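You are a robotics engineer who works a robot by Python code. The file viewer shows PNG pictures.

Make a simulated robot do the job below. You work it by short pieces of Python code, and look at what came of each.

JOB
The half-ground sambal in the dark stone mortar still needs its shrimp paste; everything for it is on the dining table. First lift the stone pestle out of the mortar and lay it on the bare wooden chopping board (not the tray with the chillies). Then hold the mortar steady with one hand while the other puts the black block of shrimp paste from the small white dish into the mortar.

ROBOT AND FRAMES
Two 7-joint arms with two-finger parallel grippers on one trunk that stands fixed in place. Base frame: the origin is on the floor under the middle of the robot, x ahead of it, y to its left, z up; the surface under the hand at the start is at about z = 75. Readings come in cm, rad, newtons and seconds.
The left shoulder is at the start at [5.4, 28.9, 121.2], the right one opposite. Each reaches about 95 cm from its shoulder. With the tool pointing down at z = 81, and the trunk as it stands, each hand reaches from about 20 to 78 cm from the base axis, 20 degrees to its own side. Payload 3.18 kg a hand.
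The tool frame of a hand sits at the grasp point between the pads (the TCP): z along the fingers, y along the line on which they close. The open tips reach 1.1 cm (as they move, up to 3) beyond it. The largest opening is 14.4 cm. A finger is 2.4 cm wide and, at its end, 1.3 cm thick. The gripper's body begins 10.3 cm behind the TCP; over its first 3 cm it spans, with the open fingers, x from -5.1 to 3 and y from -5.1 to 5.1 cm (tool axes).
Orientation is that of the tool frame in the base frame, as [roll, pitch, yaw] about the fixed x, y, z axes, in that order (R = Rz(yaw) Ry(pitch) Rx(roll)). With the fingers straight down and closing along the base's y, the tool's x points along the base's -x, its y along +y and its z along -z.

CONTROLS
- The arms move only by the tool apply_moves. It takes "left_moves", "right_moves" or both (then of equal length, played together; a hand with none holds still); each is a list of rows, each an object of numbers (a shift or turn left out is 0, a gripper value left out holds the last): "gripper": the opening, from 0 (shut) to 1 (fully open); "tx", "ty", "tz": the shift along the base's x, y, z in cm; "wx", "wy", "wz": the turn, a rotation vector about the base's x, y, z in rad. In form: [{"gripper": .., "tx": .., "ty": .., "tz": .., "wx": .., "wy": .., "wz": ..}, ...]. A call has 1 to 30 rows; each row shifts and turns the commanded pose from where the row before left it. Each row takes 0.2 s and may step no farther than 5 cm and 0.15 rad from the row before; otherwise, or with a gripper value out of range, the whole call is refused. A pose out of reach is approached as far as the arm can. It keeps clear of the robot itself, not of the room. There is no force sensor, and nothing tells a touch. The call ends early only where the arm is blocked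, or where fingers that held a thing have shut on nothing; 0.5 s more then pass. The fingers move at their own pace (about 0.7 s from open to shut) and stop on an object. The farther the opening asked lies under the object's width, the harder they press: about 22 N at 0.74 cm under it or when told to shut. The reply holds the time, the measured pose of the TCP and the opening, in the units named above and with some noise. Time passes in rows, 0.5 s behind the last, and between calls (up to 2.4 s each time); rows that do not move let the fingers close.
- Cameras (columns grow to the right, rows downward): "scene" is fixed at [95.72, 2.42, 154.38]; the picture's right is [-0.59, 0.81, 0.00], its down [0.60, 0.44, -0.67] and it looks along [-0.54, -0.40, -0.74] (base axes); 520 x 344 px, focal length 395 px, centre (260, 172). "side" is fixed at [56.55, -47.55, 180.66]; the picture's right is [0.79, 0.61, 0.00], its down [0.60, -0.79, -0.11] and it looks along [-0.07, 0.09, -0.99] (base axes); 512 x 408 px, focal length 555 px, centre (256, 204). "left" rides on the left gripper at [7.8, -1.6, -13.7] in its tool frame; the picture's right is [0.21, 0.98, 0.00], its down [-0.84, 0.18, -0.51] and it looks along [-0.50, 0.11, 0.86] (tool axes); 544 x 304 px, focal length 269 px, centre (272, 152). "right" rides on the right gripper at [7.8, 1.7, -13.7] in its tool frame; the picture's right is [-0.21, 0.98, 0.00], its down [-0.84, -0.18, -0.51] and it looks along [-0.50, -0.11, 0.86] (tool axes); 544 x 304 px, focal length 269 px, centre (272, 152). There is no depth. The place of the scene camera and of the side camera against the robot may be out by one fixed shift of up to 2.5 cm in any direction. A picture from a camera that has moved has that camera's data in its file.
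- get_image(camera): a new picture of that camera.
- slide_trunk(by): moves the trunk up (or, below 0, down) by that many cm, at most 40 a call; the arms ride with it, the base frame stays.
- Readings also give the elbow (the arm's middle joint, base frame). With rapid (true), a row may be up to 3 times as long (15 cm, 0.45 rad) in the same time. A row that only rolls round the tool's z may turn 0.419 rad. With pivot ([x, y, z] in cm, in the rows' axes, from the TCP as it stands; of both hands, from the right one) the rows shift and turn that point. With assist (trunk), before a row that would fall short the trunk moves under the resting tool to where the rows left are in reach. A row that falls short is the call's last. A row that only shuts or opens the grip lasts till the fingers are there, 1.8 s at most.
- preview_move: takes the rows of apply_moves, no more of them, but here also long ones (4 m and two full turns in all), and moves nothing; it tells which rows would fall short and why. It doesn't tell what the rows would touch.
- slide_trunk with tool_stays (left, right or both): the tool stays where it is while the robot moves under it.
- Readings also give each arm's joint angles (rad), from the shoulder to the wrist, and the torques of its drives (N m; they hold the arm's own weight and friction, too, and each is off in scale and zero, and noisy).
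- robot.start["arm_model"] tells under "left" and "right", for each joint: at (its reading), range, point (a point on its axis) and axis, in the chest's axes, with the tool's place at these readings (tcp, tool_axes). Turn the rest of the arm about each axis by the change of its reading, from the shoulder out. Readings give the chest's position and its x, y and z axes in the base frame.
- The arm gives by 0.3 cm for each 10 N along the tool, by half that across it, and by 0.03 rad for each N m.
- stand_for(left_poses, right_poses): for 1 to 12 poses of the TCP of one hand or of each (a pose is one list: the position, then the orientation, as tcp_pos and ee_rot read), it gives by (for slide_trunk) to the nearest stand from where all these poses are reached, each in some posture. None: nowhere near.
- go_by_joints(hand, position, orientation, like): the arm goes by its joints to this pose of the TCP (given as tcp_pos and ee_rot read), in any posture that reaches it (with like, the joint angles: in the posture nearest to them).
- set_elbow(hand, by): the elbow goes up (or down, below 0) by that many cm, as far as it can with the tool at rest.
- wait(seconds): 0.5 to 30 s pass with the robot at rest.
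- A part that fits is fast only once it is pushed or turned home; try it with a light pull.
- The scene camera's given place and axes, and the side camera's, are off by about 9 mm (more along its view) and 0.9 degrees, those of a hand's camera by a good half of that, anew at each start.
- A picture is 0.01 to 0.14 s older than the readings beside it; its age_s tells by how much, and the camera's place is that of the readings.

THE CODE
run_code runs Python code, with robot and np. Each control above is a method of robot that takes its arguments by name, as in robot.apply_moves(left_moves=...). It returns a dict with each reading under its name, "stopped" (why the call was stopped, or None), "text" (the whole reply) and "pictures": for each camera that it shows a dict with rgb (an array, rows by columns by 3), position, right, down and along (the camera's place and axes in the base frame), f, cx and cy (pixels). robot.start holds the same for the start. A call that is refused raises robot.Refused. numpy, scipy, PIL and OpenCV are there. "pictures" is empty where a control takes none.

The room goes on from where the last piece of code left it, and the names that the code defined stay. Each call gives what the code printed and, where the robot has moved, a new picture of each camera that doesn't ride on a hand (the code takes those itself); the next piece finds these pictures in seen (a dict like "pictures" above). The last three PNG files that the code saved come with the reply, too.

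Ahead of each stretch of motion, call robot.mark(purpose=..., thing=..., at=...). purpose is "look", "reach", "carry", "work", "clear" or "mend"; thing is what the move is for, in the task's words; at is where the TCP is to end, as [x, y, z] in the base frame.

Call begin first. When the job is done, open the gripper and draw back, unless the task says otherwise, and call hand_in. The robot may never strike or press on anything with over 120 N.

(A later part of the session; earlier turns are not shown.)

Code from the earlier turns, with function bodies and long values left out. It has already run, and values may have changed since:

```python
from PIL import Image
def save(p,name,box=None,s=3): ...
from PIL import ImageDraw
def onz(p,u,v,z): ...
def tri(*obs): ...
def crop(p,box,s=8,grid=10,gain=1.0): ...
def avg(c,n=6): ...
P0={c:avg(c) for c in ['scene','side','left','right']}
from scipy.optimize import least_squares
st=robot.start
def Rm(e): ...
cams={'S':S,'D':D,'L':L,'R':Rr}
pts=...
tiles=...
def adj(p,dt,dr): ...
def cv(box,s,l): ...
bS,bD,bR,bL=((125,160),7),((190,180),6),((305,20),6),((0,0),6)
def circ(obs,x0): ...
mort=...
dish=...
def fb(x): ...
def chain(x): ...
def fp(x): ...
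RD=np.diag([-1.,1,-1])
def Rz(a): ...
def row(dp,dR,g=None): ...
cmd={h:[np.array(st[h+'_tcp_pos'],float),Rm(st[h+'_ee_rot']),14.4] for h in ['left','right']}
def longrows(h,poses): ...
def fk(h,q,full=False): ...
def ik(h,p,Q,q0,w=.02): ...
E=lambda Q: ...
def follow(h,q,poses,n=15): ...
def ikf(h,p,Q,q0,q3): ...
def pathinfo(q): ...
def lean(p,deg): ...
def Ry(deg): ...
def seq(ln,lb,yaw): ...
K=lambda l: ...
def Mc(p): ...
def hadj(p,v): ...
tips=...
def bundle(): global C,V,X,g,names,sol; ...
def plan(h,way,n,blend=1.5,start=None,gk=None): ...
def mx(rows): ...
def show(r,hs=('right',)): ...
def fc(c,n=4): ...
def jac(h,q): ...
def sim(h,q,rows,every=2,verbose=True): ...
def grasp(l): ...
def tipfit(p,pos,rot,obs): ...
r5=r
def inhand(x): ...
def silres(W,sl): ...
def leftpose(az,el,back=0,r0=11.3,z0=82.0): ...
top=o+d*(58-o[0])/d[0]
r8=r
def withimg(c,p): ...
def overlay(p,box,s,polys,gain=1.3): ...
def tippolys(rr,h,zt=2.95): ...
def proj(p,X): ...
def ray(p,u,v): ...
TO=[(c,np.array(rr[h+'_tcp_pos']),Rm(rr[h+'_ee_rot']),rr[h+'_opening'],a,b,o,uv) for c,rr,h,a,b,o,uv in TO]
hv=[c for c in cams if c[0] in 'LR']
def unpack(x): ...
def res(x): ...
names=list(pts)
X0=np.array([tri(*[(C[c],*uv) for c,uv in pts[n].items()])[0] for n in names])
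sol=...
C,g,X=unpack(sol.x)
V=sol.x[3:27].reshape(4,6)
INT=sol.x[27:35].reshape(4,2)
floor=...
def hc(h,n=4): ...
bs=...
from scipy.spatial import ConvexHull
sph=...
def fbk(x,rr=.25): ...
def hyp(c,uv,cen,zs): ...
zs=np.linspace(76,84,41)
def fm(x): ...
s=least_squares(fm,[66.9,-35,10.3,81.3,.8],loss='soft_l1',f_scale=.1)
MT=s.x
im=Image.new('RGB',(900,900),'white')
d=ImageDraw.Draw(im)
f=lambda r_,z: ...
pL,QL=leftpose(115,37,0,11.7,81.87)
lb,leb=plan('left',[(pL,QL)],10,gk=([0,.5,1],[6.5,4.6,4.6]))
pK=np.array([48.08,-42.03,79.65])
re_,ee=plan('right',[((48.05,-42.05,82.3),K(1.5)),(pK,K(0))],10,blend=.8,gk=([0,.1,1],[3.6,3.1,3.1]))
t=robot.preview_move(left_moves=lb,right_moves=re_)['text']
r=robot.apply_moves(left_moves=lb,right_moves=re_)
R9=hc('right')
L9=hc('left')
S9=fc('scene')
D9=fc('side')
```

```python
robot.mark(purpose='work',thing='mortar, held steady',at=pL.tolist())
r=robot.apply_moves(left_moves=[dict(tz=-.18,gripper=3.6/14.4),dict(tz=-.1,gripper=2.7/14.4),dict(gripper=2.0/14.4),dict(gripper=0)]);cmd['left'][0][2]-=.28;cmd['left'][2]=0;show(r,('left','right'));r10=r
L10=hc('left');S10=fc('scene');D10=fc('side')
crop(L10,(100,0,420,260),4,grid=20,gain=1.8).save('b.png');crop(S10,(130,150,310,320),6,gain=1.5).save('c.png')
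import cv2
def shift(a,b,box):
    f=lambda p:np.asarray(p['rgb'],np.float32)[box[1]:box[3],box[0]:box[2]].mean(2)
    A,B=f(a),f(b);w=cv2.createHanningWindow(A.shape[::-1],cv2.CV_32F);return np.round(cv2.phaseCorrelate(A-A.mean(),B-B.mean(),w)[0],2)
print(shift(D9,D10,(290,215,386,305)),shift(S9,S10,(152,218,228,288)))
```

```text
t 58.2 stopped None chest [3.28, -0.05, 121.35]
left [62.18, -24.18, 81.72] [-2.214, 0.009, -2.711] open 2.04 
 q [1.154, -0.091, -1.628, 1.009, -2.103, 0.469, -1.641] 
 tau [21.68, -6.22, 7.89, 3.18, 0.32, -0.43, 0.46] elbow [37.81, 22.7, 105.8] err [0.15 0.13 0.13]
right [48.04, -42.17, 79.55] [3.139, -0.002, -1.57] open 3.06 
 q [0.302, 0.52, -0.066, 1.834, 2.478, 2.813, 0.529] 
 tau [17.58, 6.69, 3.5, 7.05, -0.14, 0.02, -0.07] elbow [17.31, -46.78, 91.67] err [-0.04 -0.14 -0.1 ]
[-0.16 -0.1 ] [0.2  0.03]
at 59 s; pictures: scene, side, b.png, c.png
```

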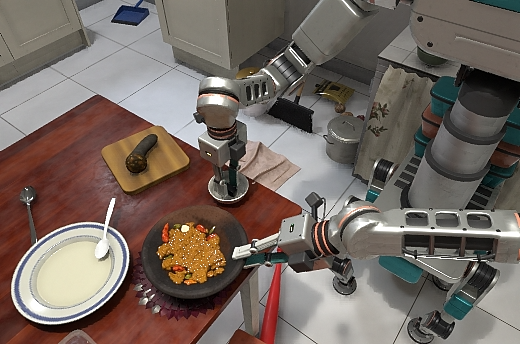

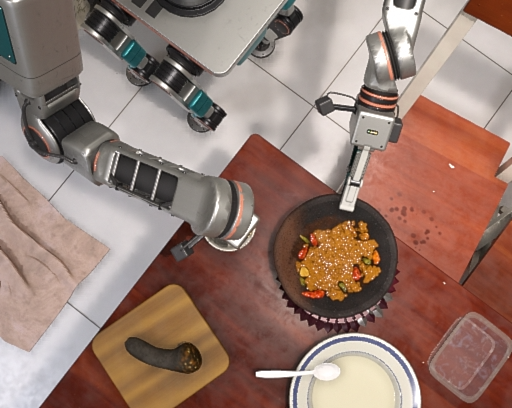

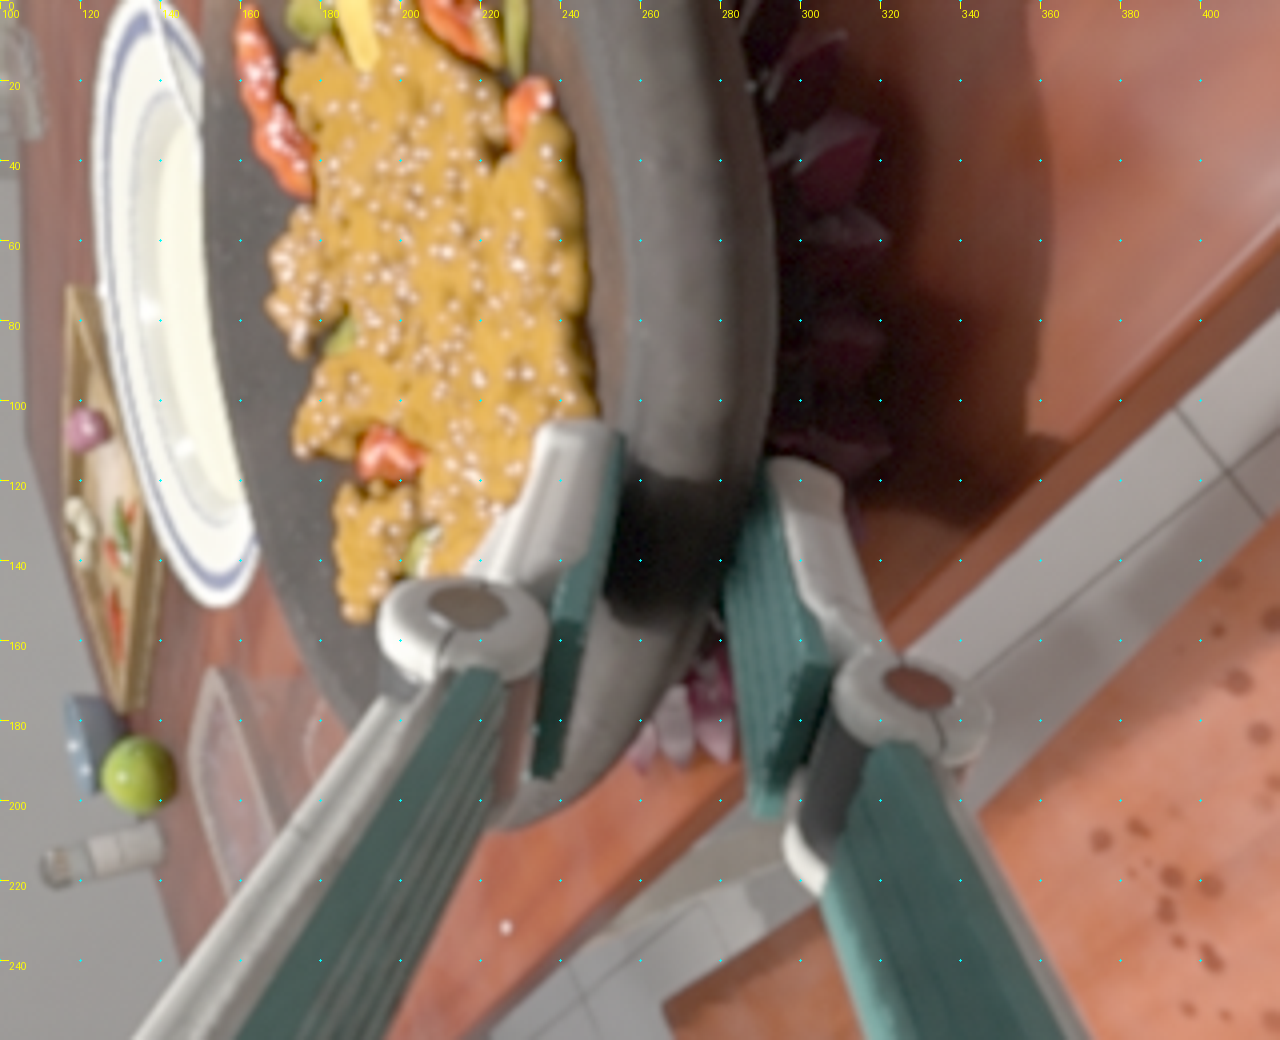

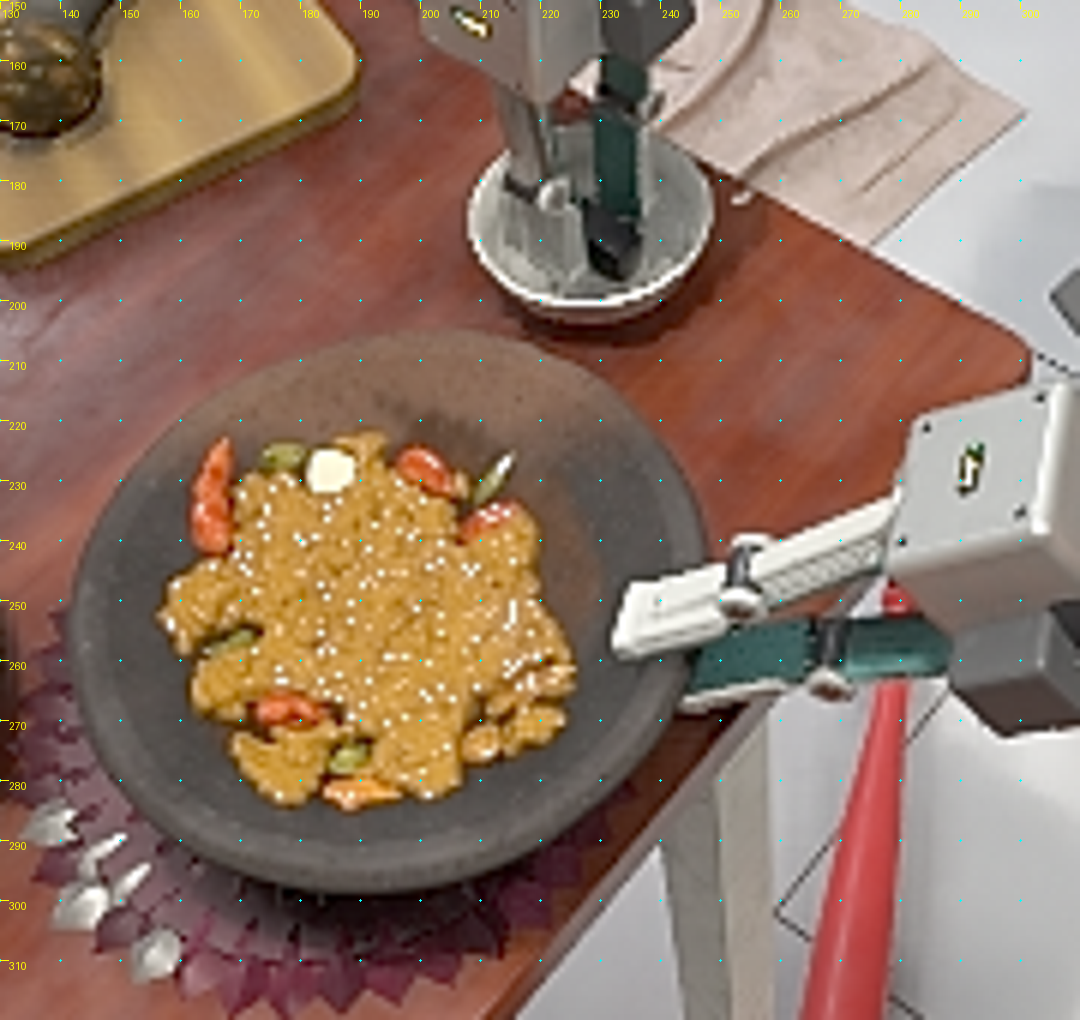

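```python
robot.mark(purpose='reach',thing='block of shrimp paste',at=pK.tolist())
r=robot.apply_moves(right_moves=[dict(gripper=2.2/14.4),dict(gripper=1.25/14.4)]);cmd['right'][2]=1.25;show(r,('left','right'));r11=r
R11=hc('right');crop(R11,(140,20,420,220),4,grid=20,gain=1.2).save('a.png')
pM=np.array([66.9,-35.7,83.7])
for yaw in (np.pi/2,1.2):
    QM=Rz(yaw)@RD
    rf,ef=plan('right',[((49.3,-42,88),K(12)),((65.3,-36.2,88.8),Ry(8)@QM),(pM,QM)],20,blend=2)
    qs=sim('right',np.array(r['right_joint angles']),rf);print(mx(rf),robot.preview_move(right_moves=rf)['text'])
tl=np.array(r['left_tcp_pos']);Ql=Rm(r['left_ee_rot'])
print([(tl+Ql@v).round(1) for v in [(-1.2,-2.3,2.8),(-1.5,-3.5,-2),(-5.1,-5.1,-10.3),(3,-5.1,-10.3),(7.8,-1.6,-13.7)]])
```

```text
t 60.2 stopped None chest [3.27, -0.04, 121.35]
left [62.13, -24.2, 81.72] [-2.213, 0.007, -2.706] open 2.04 
 q [1.152, -0.089, -1.628, 1.012, -2.114, 0.468, -1.632] 
 tau [21.65, -4.92, 8.43, 2.53, 0.19, -0.45, 0.37] elbow [37.89, 22.81, 105.86] err [0.1  0.11 0.13]
right [48.02, -42.16, 79.58] [3.14, -0.002, -1.57] open 2.07 
 q [0.302, 0.52, -0.066, 1.836, 2.478, 2.813, 0.529] 
 tau [16.66, 6.28, 2.96, 8.1, -0.1, 0.09, -0.26] elbow [17.31, -46.78, 91.67] err [-0.06 -0.13 -0.07]
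   2 [ 48.  -42.1  80.5] [ 0.3   0.53 -0.06  1.86  2.48  2.82  0.53] 0.0 [ 17.1 -47.   91.9]
   4 [ 48.3 -42.1  82.6] [ 0.3   0.54 -0.04  1.92  2.48  2.83  0.54] 0.0 [ 17.1 -47.6  92.2]
   6 [ 48.9 -42.   85.8] [ 0.31  0.56 -0.02  1.99  2.49  2.85  0.55] 0.0 [ 17.2 -48.3  92.7]
   8 [ 51.1 -41.3  88.1] [ 0.38  0.56 -0.05  1.98  2.5   2.85  0.57] 0.0 [ 19.3 -48.1  93.6]
   10 [ 55.6 -39.7  88.5] [ 0.52  0.5  -0.13  1.83  2.46  2.82  0.57] 0.0 [ 23.6 -46.   94.7]
   12 [ 60.2 -38.1  88.7] [ 0.65  0.41 -0.17  1.64  2.43  2.76  0.57] 0.0 [ 27.7 -43.   96.1]
   14 [ 64.1 -36.7  88.5] [ 0.76  0.32 -0.18  1.45  2.41  2.68  0.58] 0.0 [ 31.  -39.8  97.8]
   16 [ 65.8 -36.1  86.4] [ 0.82  0.25 -0.16  1.28  2.4   2.59  0.59] 0.0 [ 32.8 -37.6  98.9]
   18 [ 66.5 -35.8  84.5] [ 0.85  0.21 -0.14  1.14  2.4   2.53  0.6 ] 0.0 [ 33.8 -36.2  99.7]
   20 [ 66.7 -35.8  83.8] [ 0.87  0.2  -0.13  1.09  2.4   2.5   0.61] 0.0 [ 34.2 -35.7 100. ]
(np.float64(2.49), np.float64(0.042)) every row is in reach
   2 [ 48.  -42.1  80.5] [ 0.3   0.53 -0.06  1.86  2.48  2.82  0.53] 0.0 [ 17.1 -47.   91.9]
   4 [ 48.3 -42.1  82.7] [ 0.3   0.54 -0.04  1.92  2.49  2.84  0.54] 0.0 [ 17.1 -47.6  92.2]
   6 [ 48.9 -42.   85.9] [ 0.31  0.56 -0.02  2.    2.5   2.85  0.55] 0.0 [ 17.2 -48.3  92.8]
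   8 [ 51.3 -41.3  88.1] [ 0.39  0.56 -0.05  1.98  2.49  2.85  0.62] 0.0 [ 19.4 -48.1  93.6]
   10 [ 55.7 -39.7  88.5] [ 0.52  0.49 -0.12  1.82  2.43  2.85  0.69] 0.0 [ 23.7 -45.7  94.6]
   12 [ 60.2 -38.1  88.7] [ 0.65  0.39 -0.15  1.64  2.36  2.81  0.76] 0.0 [ 27.8 -42.3  95.8]
   14 [ 64.  -36.7  88.5] [ 0.75  0.28 -0.12  1.46  2.3   2.73  0.83] 0.0 [ 31.1 -38.6  97.3]
   16 [ 65.8 -36.1  86.5] [ 0.81  0.21 -0.09  1.28  2.29  2.63  0.88] 0.0 [ 32.9 -36.1  98.5]
   18 [ 66.5 -35.8  84.5] [ 0.85  0.17 -0.06  1.14  2.29  2.55  0.9 ] 0.0 [ 33.9 -34.8  99.4]
   20 [ 66.7 -35.8  83.8] [ 0.86  0.15 -0.05  1.09  2.29  2.52  0.91] 0.0 [ 34.3 -34.3  99.8]
(np.float64(2.43), np.float64(0.054)) every row is in reach
[array([ 64.7, -27. ,  81.9]), array([ 63.7, -24. ,  85.7]), array([ 64.5, -17.4,  92. ]), array([ 57.2, -20.8,  92. ]), array([ 50.8, -18.4,  91.2])]
at 62 s; pictures: scene, side, a.png
```

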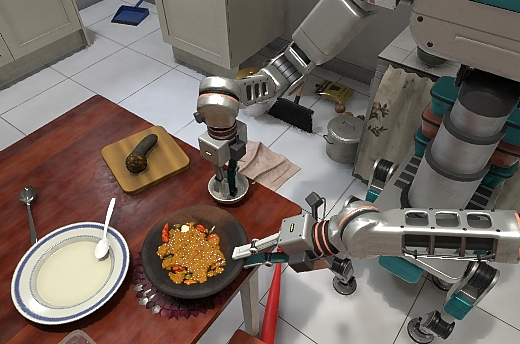

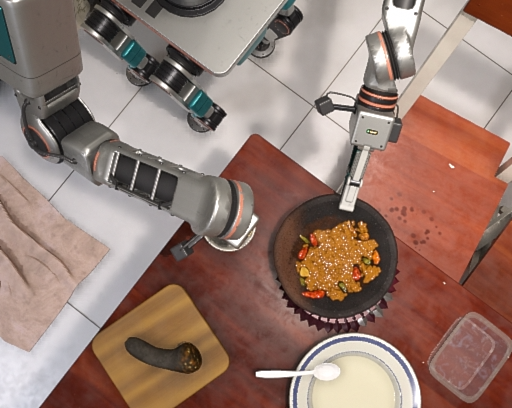

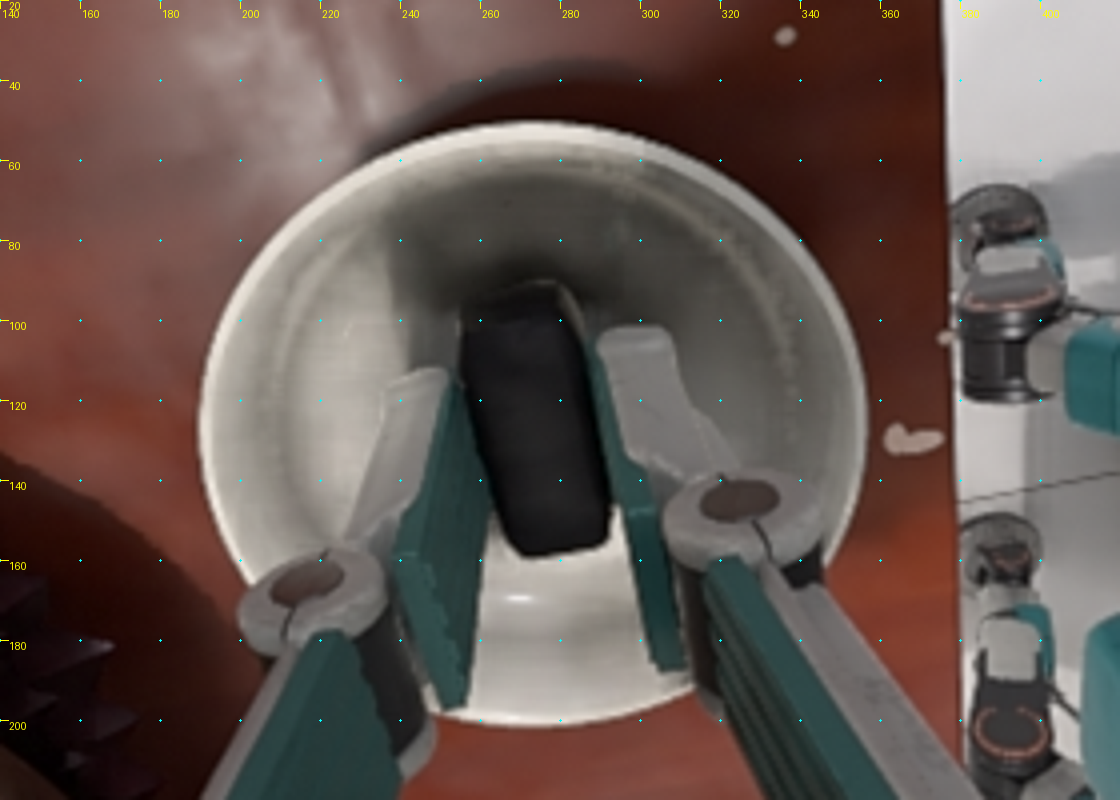

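```python
pM=np.array([66.9,-35.6,83.75]);QM=K(0)
rf,ef=plan('right',[((49.2,-42,88),K(13)),((65.5,-36.1,88.8),K(8)),(pM,QM)],20,blend=2)
t=robot.preview_move(right_moves=rf)['text'];print(t);assert 'every row' in t
robot.mark(purpose='carry',thing='block of shrimp paste',at=pM.tolist())
r=robot.apply_moves(right_moves=rf);cmd['right']=ef;show(r,('left','right'));r12=r
R12=hc('right');L12=hc('left');S12=fc('scene')
crop(R12,(100,0,460,260),4,grid=20,gain=1.4).save('a.png');crop(L12,(100,0,330,190),6,grid=10,gain=1.4).save('b.png');crop(S12,(130,150,310,320),6,gain=1.5).save('c.png')
```

```text
every row is in reach
t 69.2 stopped None chest [3.26, -0.05, 121.35]
left [62.13, -24.2, 81.71] [-2.209, 0.009, -2.71] open 2.04 
 q [1.15, -0.089, -1.628, 1.012, -2.114, 0.466, -1.632] 
 tau [23.06, -3.13, 8.12, 1.82, 0.08, -0.14, 0.43] elbow [37.89, 22.81, 105.86] err [0.1  0.11 0.12]
right [66.6, -35.64, 83.75] [-3.14, 0.003, -1.57] open 2.07 
 q [0.864, 0.197, -0.124, 1.098, 2.398, 2.498, 0.607] 
 tau [27.57, 0.68, 1.07, 9.15, -0.2, -0.15, -0.1] elbow [33.86, -35.48, 99.8] err [-0.3  -0.04  0.  ]
at 70 s; pictures: scene, side, a.png, b.png, c.png
```

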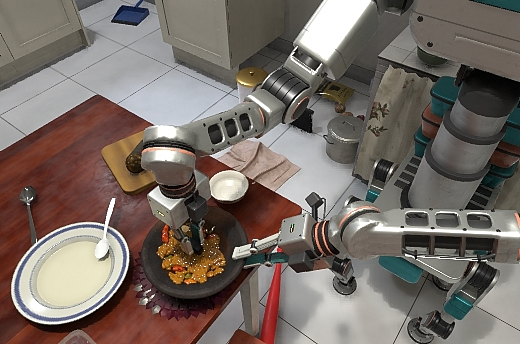

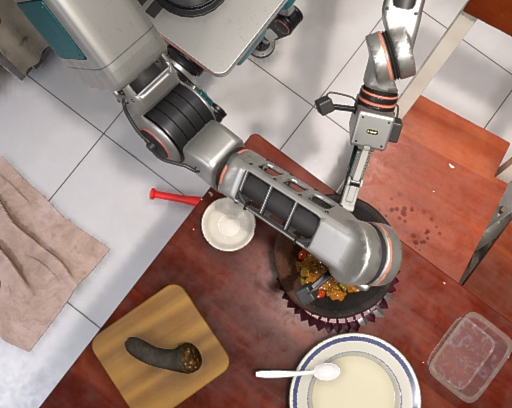

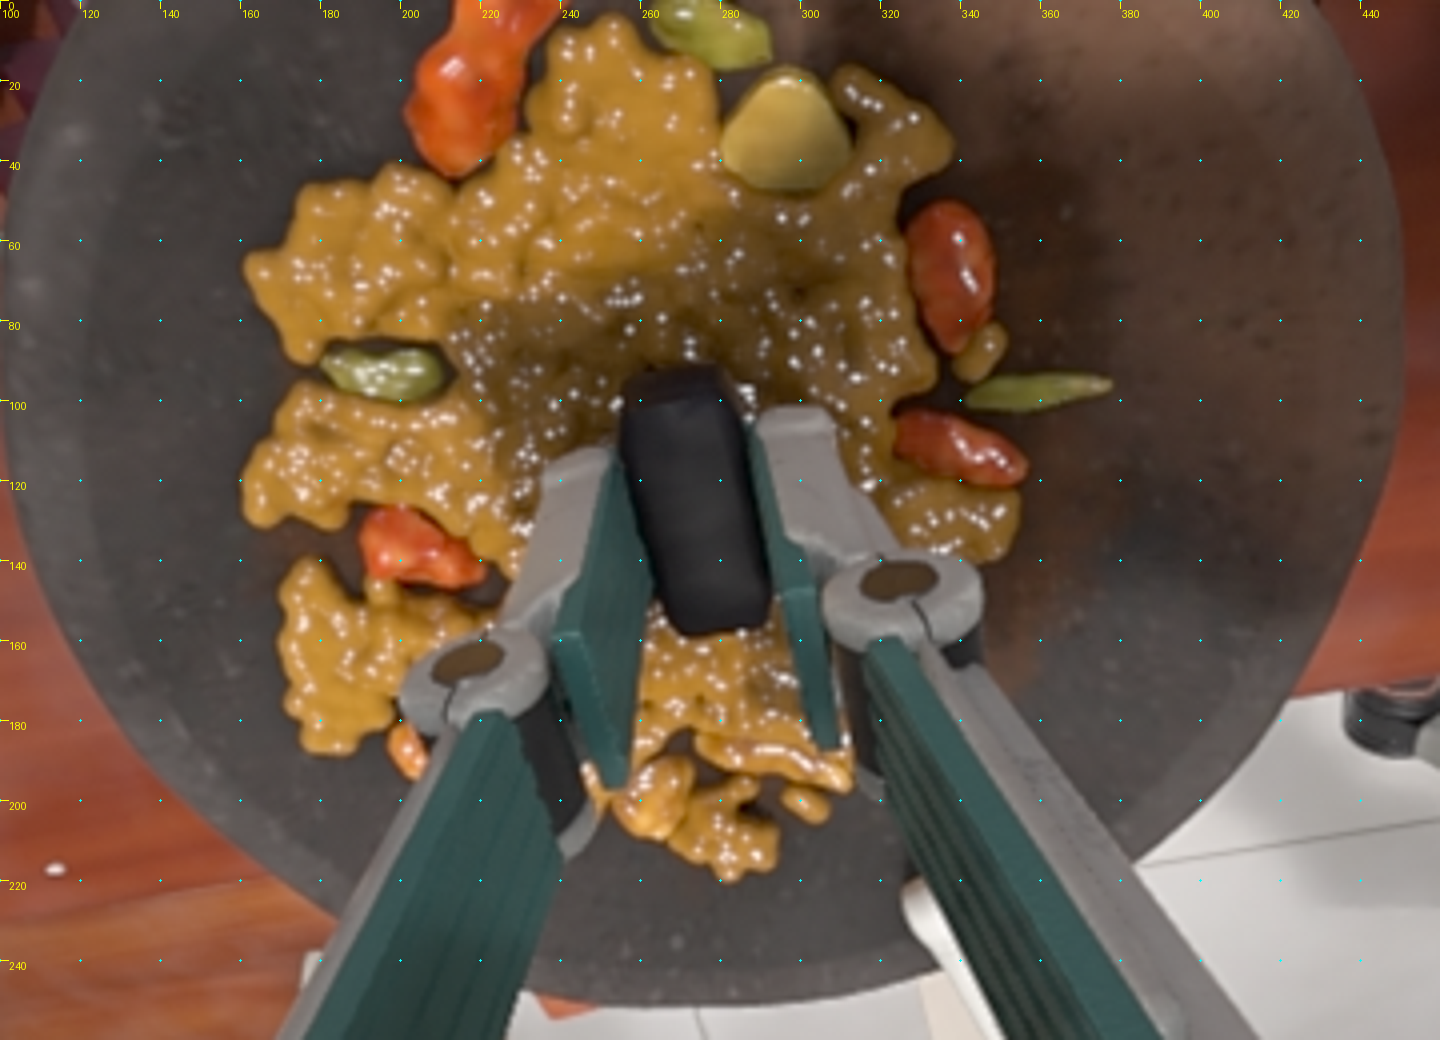

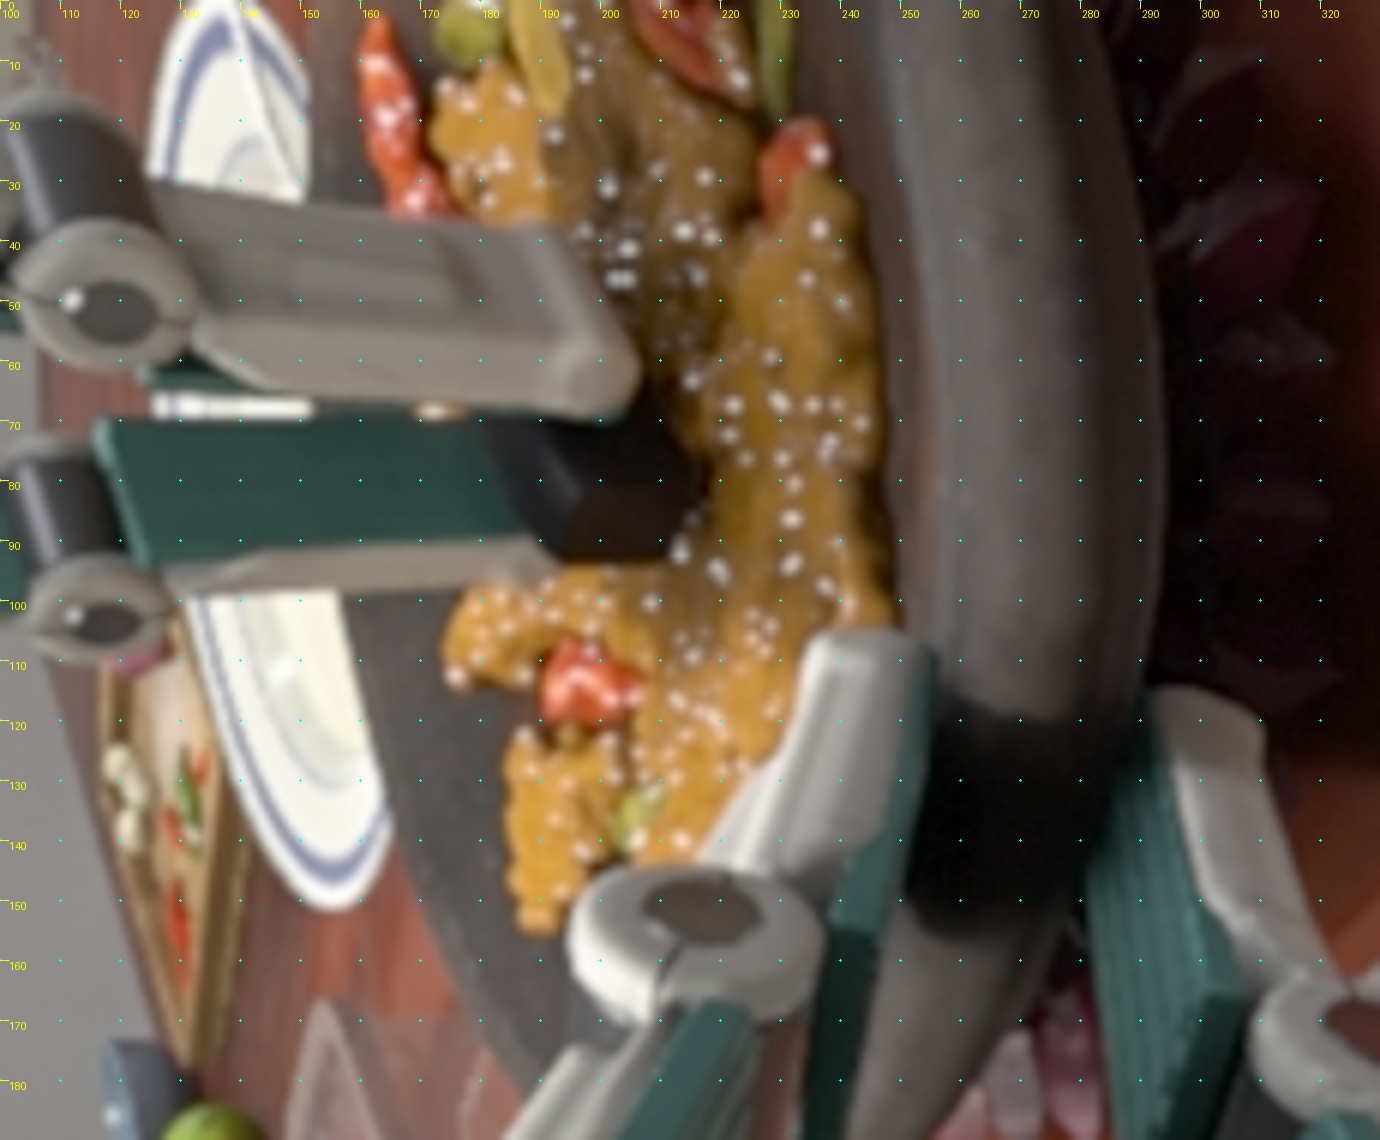

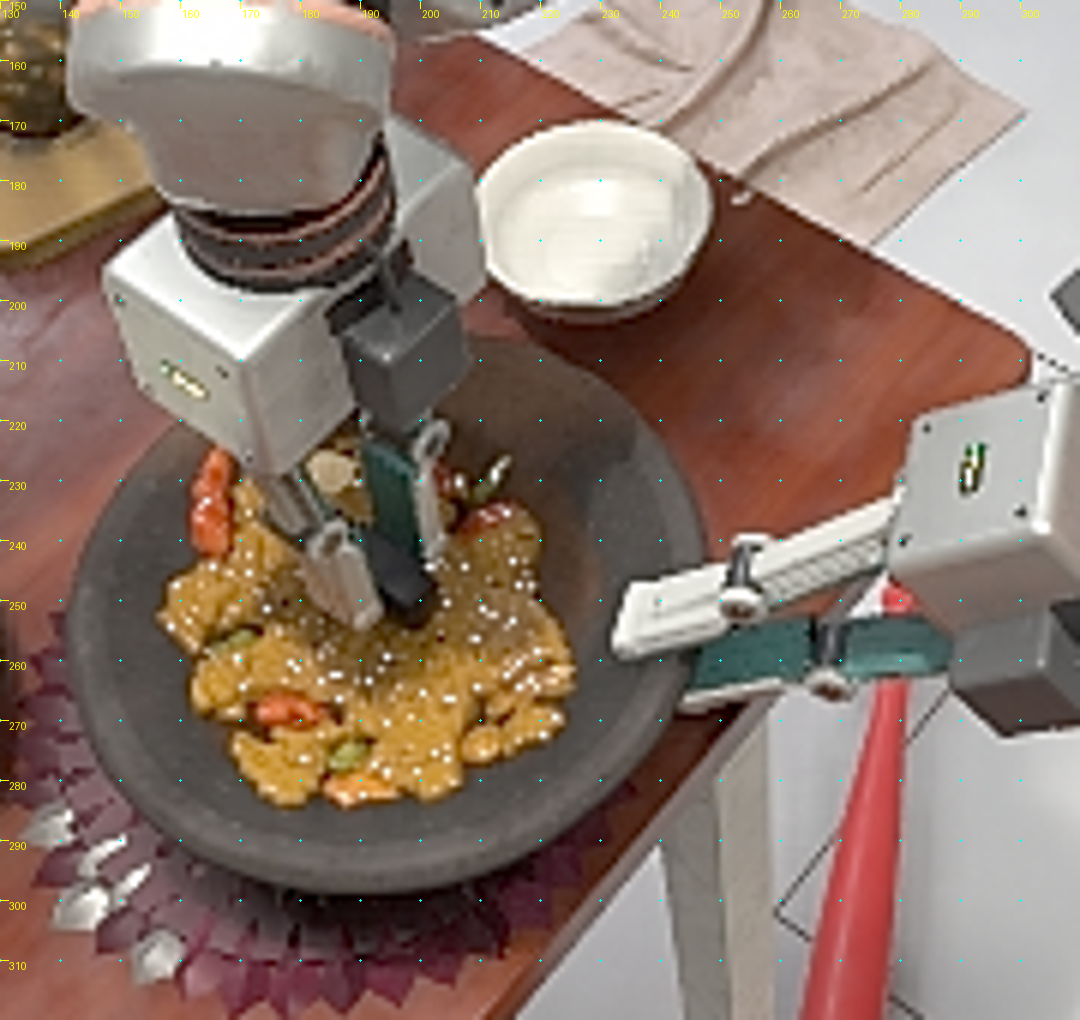

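```python
robot.mark(purpose='carry',thing='block of shrimp paste',at=[66.7,-35.6,83.25])
r=robot.apply_moves(right_moves=[dict(tz=-.3),dict(tz=-.2),dict(gripper=2.6/14.4),dict(gripper=3.8/14.4)]);cmd['right'][0][2]-=.5;cmd['right'][2]=3.8;show(r,('left','right'));r13=r
R13=hc('right');L13=hc('left')
crop(R13,(100,0,460,260),3,grid=20,gain=1.4).save('a.png');crop(L13,(100,0,330,190),5,grid=10,gain=1.4).save('b.png')
rg,eg=plan('right',[((66.7,-35.8,88),K(4)),((62,-46,94),K(22))],12,blend=2)
sim('right',np.array(r['right_joint angles']),rg);print(mx(rg),robot.preview_move(right_moves=rg)['text'])
```

```text
t 72.1 stopped None chest [3.26, -0.05, 121.36]
left [62.14, -24.19, 81.71] [-2.209, 0.009, -2.708] open 2.04 
 q [1.15, -0.089, -1.628, 1.012, -2.115, 0.466, -1.63] 
 tau [22.97, -3.01, 7.79, 2.16, 0.12, -0.31, 0.43] elbow [37.89, 22.81, 105.86] err [0.11 0.12 0.12]
right [66.83, -35.68, 83.37] [-3.138, 0.001, -1.57] open 3.8 
 q [0.857, 0.19, -0.115, 1.096, 2.396, 2.482, 0.614] 
 tau [26.86, 2.31, 0.74, 8.31, -0.08, 0.0, -0.11] elbow [33.95, -35.45, 99.5] err [-0.07 -0.08  0.12]
   2 [ 66.6 -35.7  84.6] [ 0.85  0.21 -0.13  1.14  2.39  2.52  0.6 ] 0.0 [ 33.9 -36.   99.7]
   4 [ 66.3 -36.3  87.5] [ 0.84  0.26 -0.16  1.26  2.4   2.61  0.58] 0.0 [ 33.3 -37.8  99.6]
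   6 [ 65.  -39.2  90. ] [ 0.77  0.34 -0.12  1.45  2.42  2.64  0.55] 0.0 [ 31.2 -40.6  98.4]
   8 [ 63.4 -42.6  92.1] [ 0.69  0.39 -0.03  1.6   2.46  2.62  0.53] 0.0 [ 28.7 -42.7  96.9]
   10 [ 62.2 -45.2  93.6] [0.63 0.41 0.06 1.7  2.5  2.6  0.5 ] 0.0 [ 27.1 -43.7  96. ]
   12 [ 61.8 -46.1  94.1] [0.62 0.42 0.1  1.73 2.51 2.58 0.5 ] 0.0 [ 26.5 -44.   95.7]
(np.float64(2.23), np.float64(0.055)) every row is in reach
at 74 s; pictures: scene, side, a.png, b.png
```

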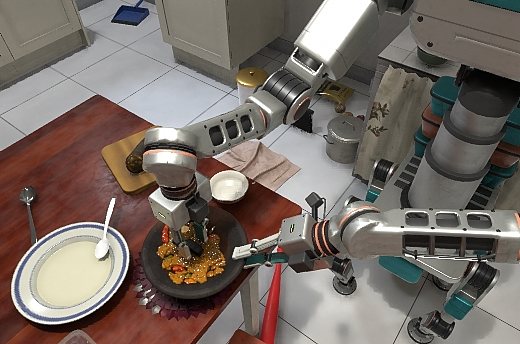

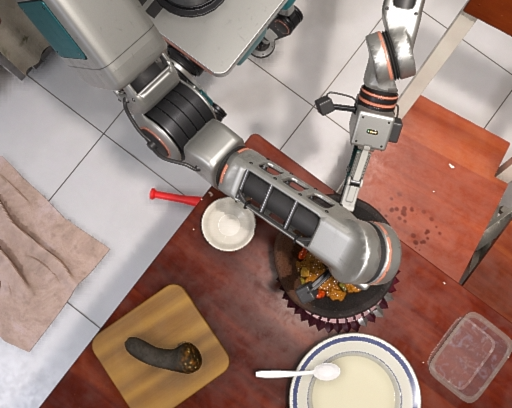

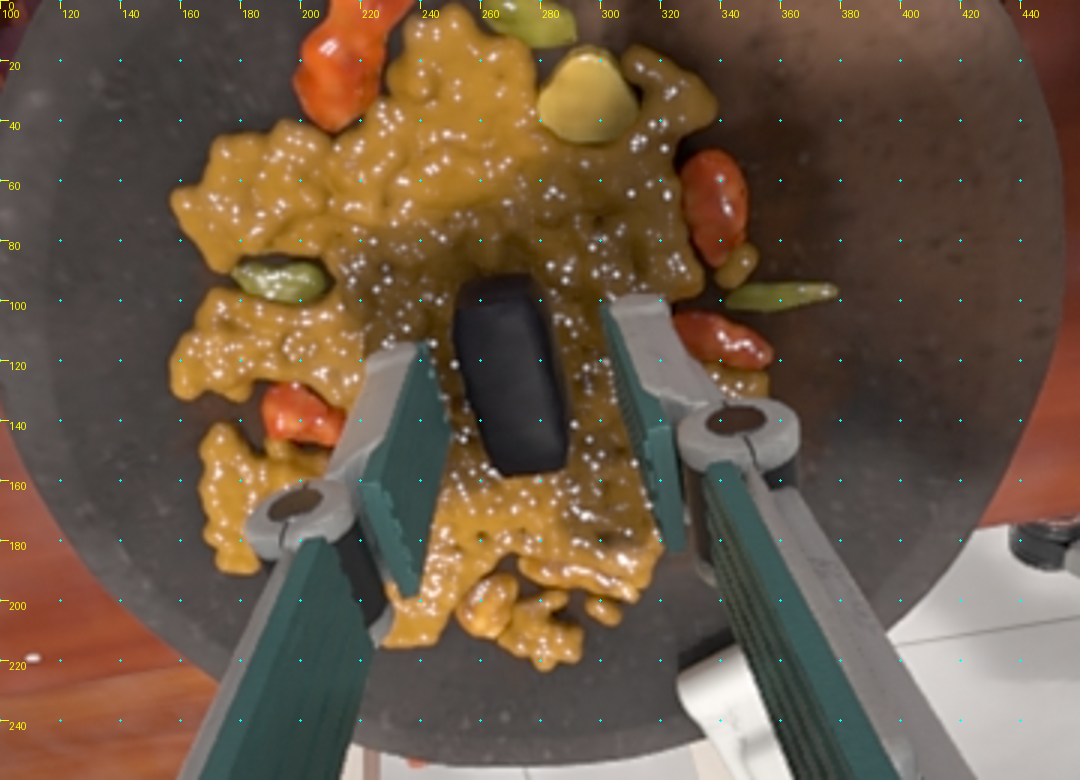

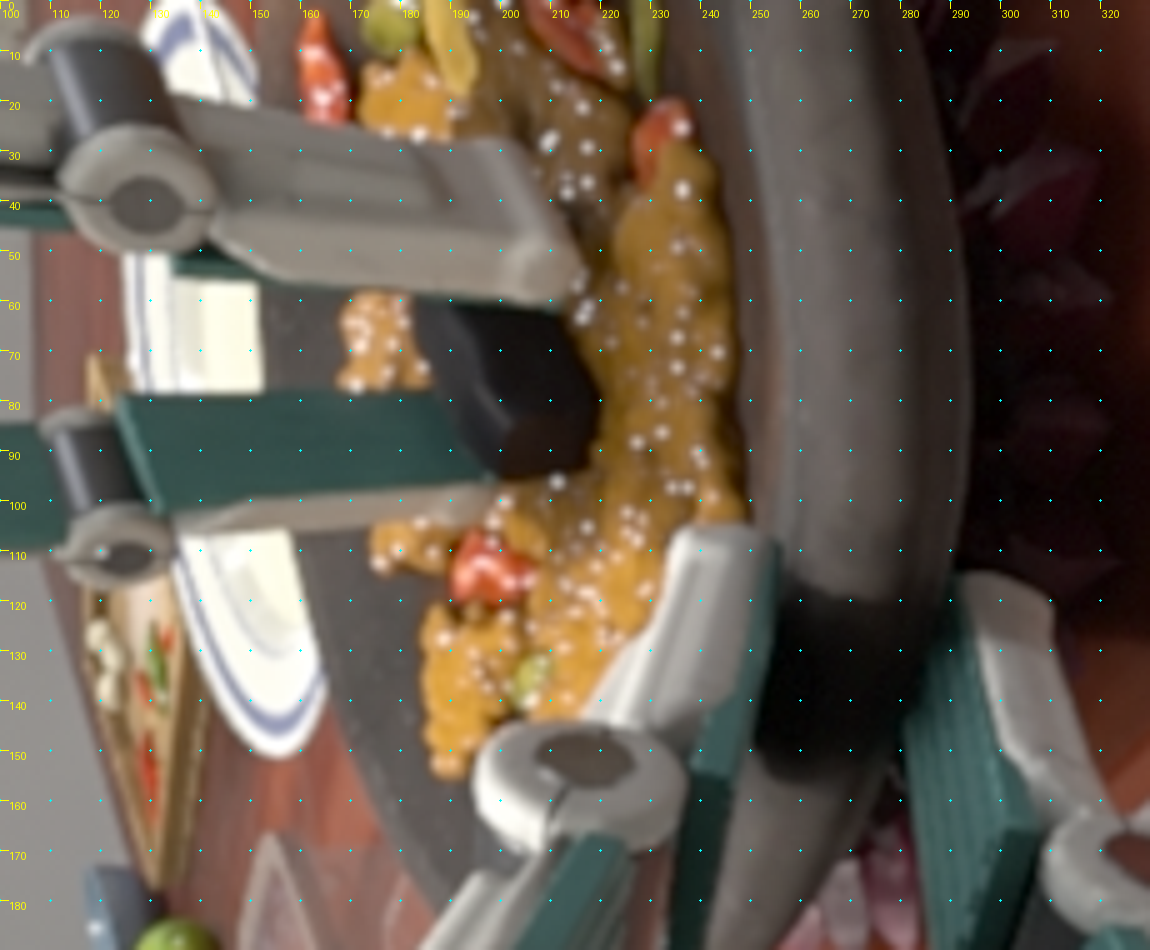

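```python
pE=np.array([60.,-50,95.5])
rg,eg=plan('right',[((66.8,-35.8,88),K(3)),(pE,K(25))],16,blend=1.5,gk=([0,.45,.95,1],[3.8,3.8,14.4,14.4]))
pl0,Ql0,_=cmd['left'];plE=pl0-13*Ql0[:,2]+[0,0,3]
lc_,lec=plan('left',[(pl0-5*Ql0[:,2],Ql0),(plE,Ql0)],11,gk=([0,.5,1],[4.8,4.8,14.4]))
lrows=[dict(tx=0.)]*5+[dict(gripper=w/14.4) for w in (2.2,3.5,4.8,4.8)]+lc_
rrows=rg+[dict(tx=0.)]*(len(lrows)-len(rg))
qs=sim('left',np.array(r['left_joint angles']),lc_,every=4);dm=99
for q in qs:
    p,Q,J=fk('left',q,True)
    for a,b in [(J[3],J[4]),(J[4],J[5]),(J[5],p)]: dm=min(dm,np.linalg.norm(a+np.outer(np.linspace(0,1,20),b-a)-top,axis=1).min())
print('chair clearance',dm);assert dm>13
sim('right',np.array(r['right_joint angles']),rg,every=4)
t=robot.preview_move(left_moves=lrows,right_moves=rrows)['text'];print(t);assert 'every row' in t
robot.mark(purpose='clear',thing='block of shrimp paste and mortar',at=pE.tolist())
r=robot.apply_moves(left_moves=lrows,right_moves=rrows);cmd['left']=lec;cmd['right']=eg;show(r,('left','right'))
SF=fc('scene');DF=fc('side');LF=hc('left');RF=hc('right')
crop(SF,(0,85,320,344),4,grid=0,gain=1.2).save('a.png');crop(DF,(80,150,512,408),3,grid=0,gain=1.2).save('b.png')
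save({'rgb':np.vstack([LF['rgb'],RF['rgb']])},'c.png',s=2)
print('mortar',shift(P0['scene'],SF,(135,270,250,322)),'board',shift(P0['scene'],SF,(110,176,160,200)),'plate',shift(P0['scene'],SF,(10,200,130,330)))
```

```text
4 [ 60.5 -21.1  84.6] [ 1.18  0.04 -1.61  1.25 -2.29  0.55 -1.47] 0.0 [ 38.7  27.3 106.6]
   8 [ 58.3 -16.3  90.7] [ 1.25  0.22 -1.57  1.56 -2.39  0.69 -1.37] 0.0 [ 39.4  33.8 109.4]
   11 [ 57.6 -14.8  92.7] [ 1.28  0.27 -1.56  1.64 -2.39  0.73 -1.35] 0.0 [ 39.5  35.6 110.5]
chair clearance 15.781522254774174
   4 [ 66.6 -35.9  86.6] [ 0.86  0.24 -0.16  1.2   2.39  2.59  0.58] 0.0 [ 33.9 -37.1 100.1]
   8 [ 64.1 -41.1  90.9] [ 0.75  0.38 -0.1   1.5   2.44  2.66  0.53] 0.0 [ 30.2 -42.1  98.2]
   12 [ 61.  -47.5  94.2] [0.61 0.46 0.1  1.72 2.52 2.61 0.47] 0.0 [ 26.1 -45.2  96.1]
   16 [ 59.8 -50.1  95.6] [0.57 0.47 0.2  1.79 2.56 2.58 0.44] 0.0 [ 24.7 -45.9  95.4]
every row is in reach
t 80.8 stopped None chest [3.29, -0.05, 121.36]
left [57.57, -14.74, 92.58] [-2.219, -0.001, -2.704] open 14.39 
 q [1.292, 0.272, -1.573, 1.639, -2.382, 0.731, -1.34] 
 tau [23.81, -1.39, 11.98, 2.25, -0.18, -0.91, 0.08] elbow [39.63, 35.57, 110.75] err [-0.07  0.16  0.17]
right [59.96, -50.13, 95.37] [-2.71, 0.001, -1.569] open 14.37 
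 q [0.571, 0.475, 0.197, 1.773, 2.571, 2.576, 0.438] 
 tau [20.21, 7.6, 1.37, 7.58, -0.13, -0.15, -0.12] elbow [24.68, -45.75, 95.51] err [-0.04 -0.13 -0.13]
mortar [ 0.23 -0.31] board [0.15 0.1 ] plate [-0.   0.5]
at 82 s; pictures: scene, side, a.png, b.png, c.png
```

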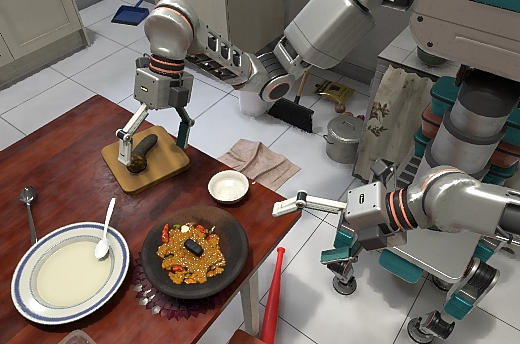

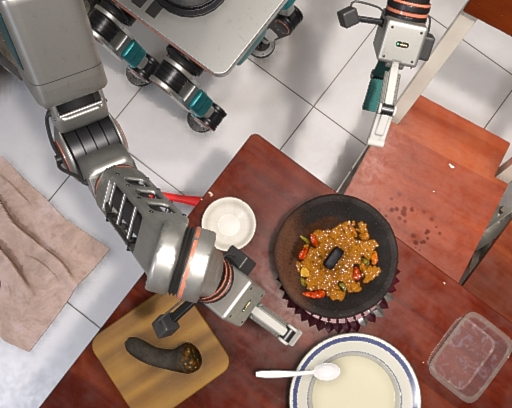

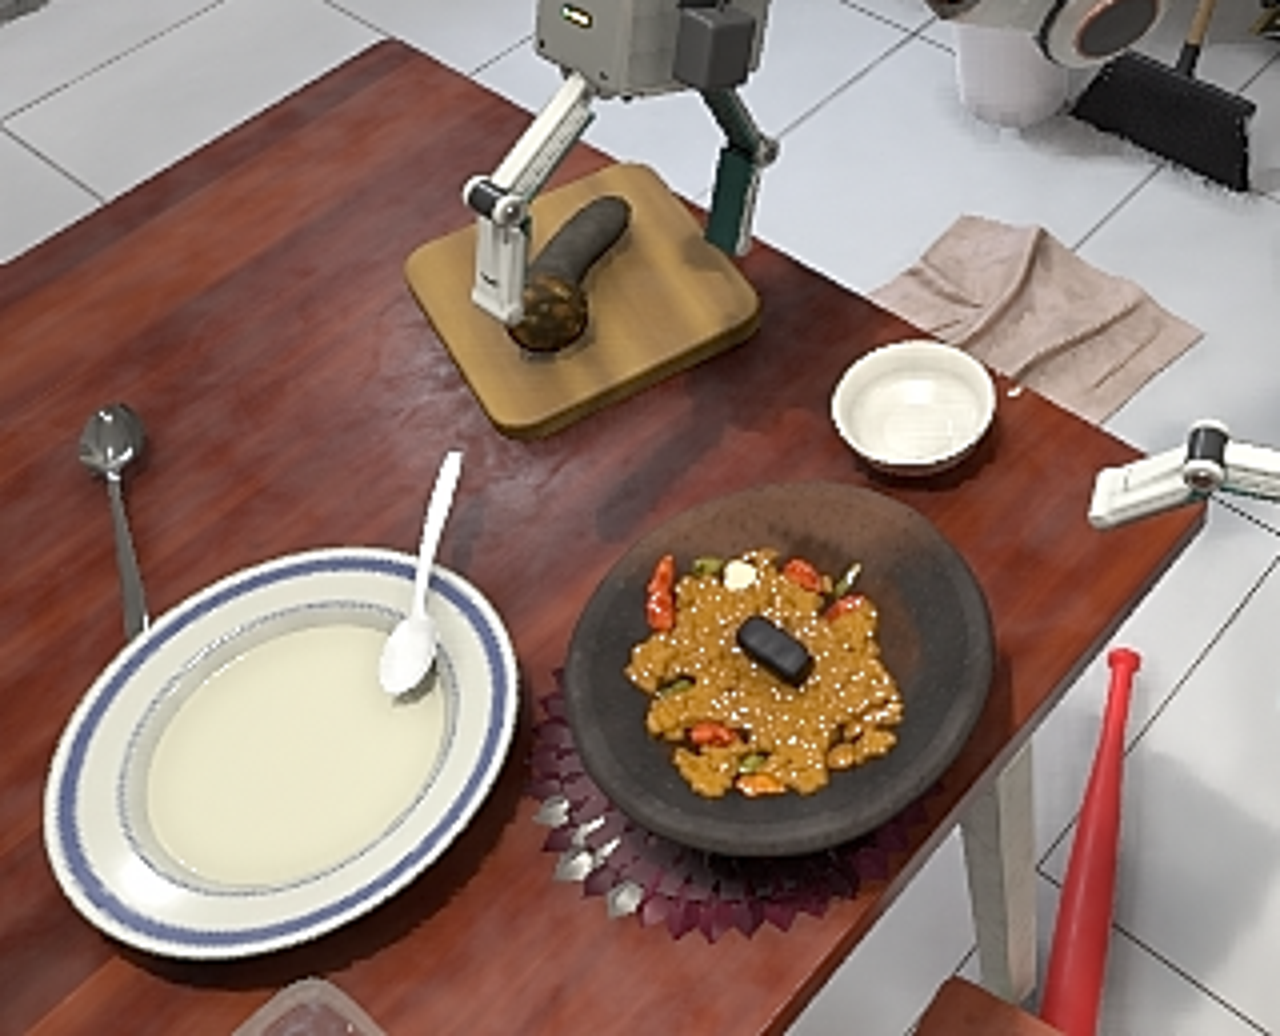

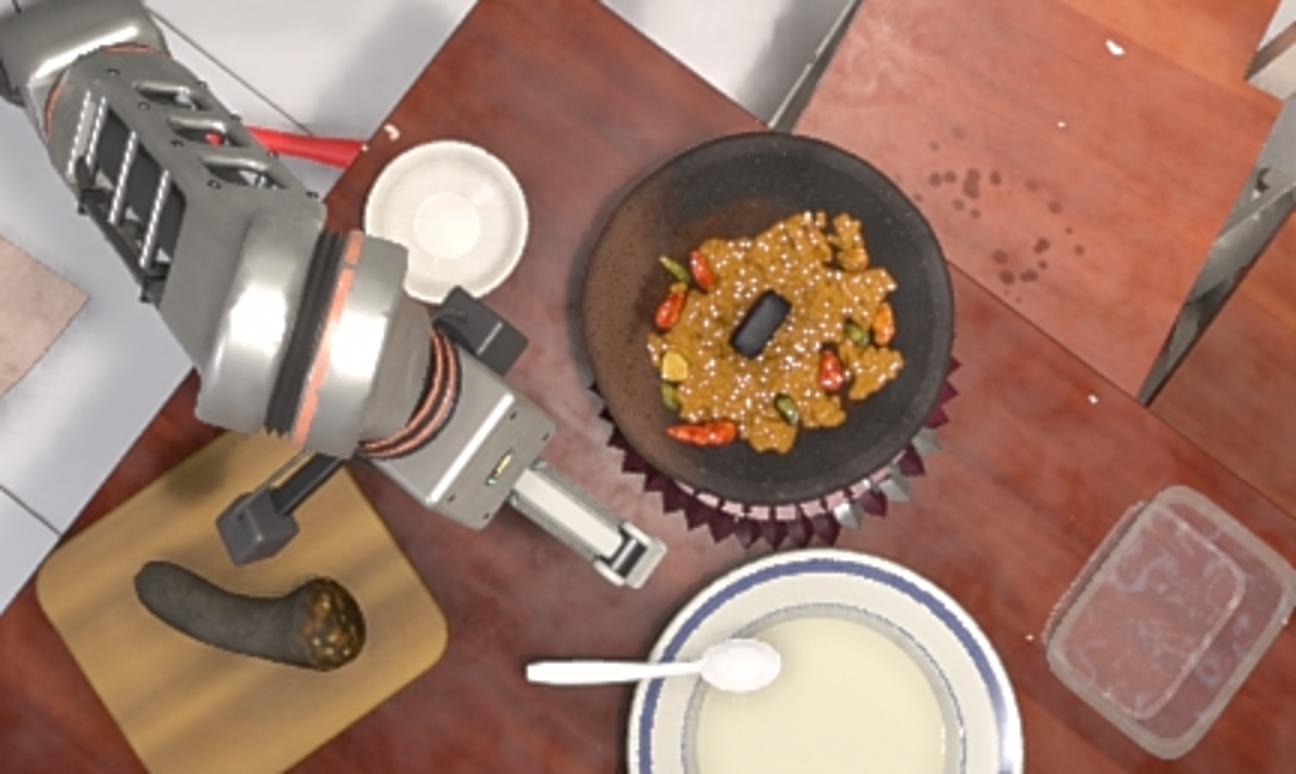

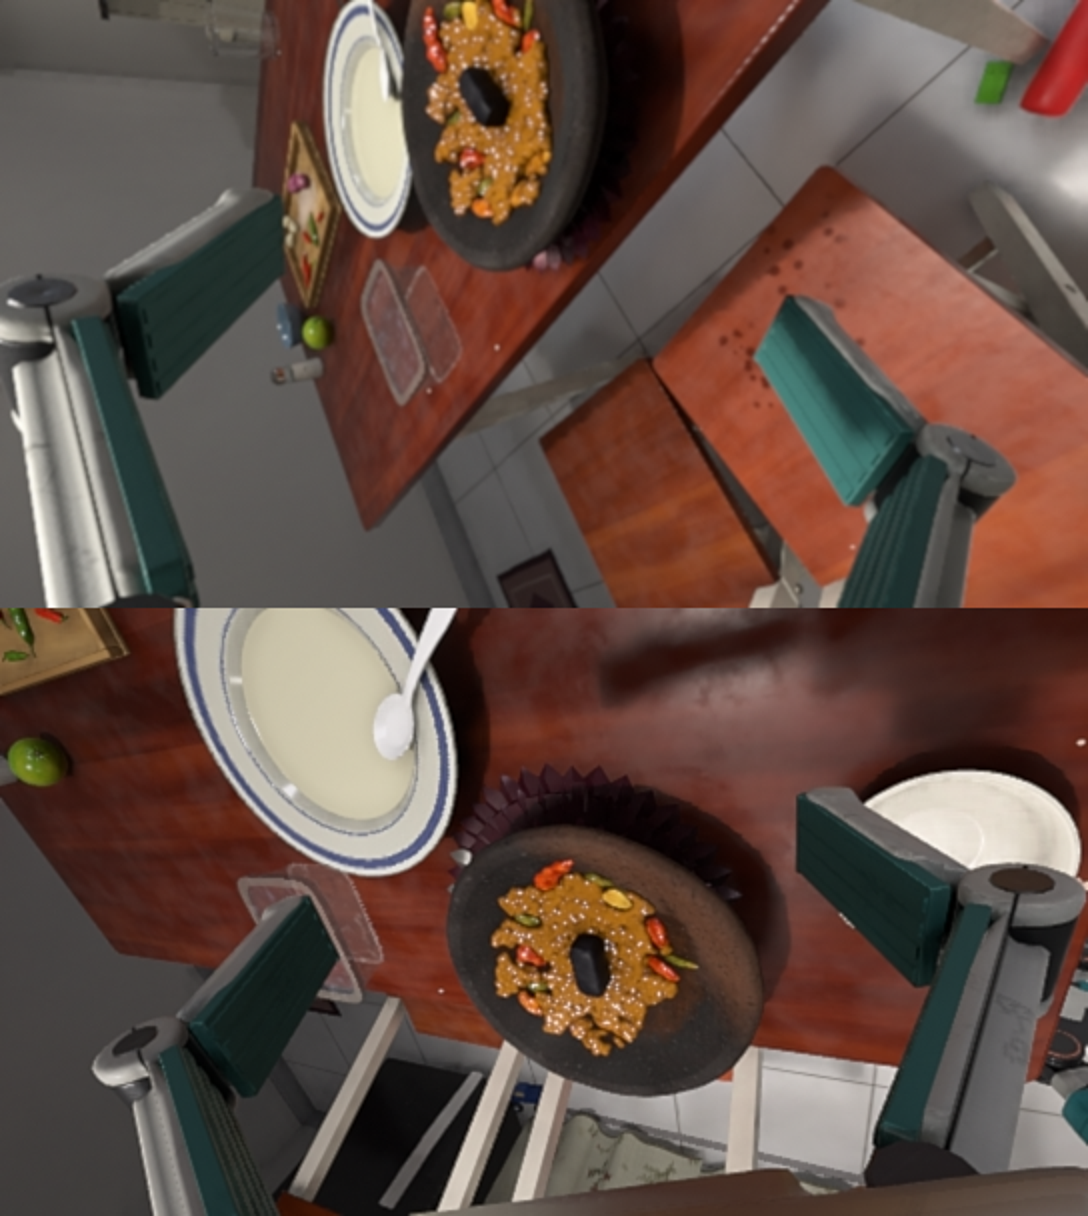

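Request:
hand_in()

```text
Handed in.
```

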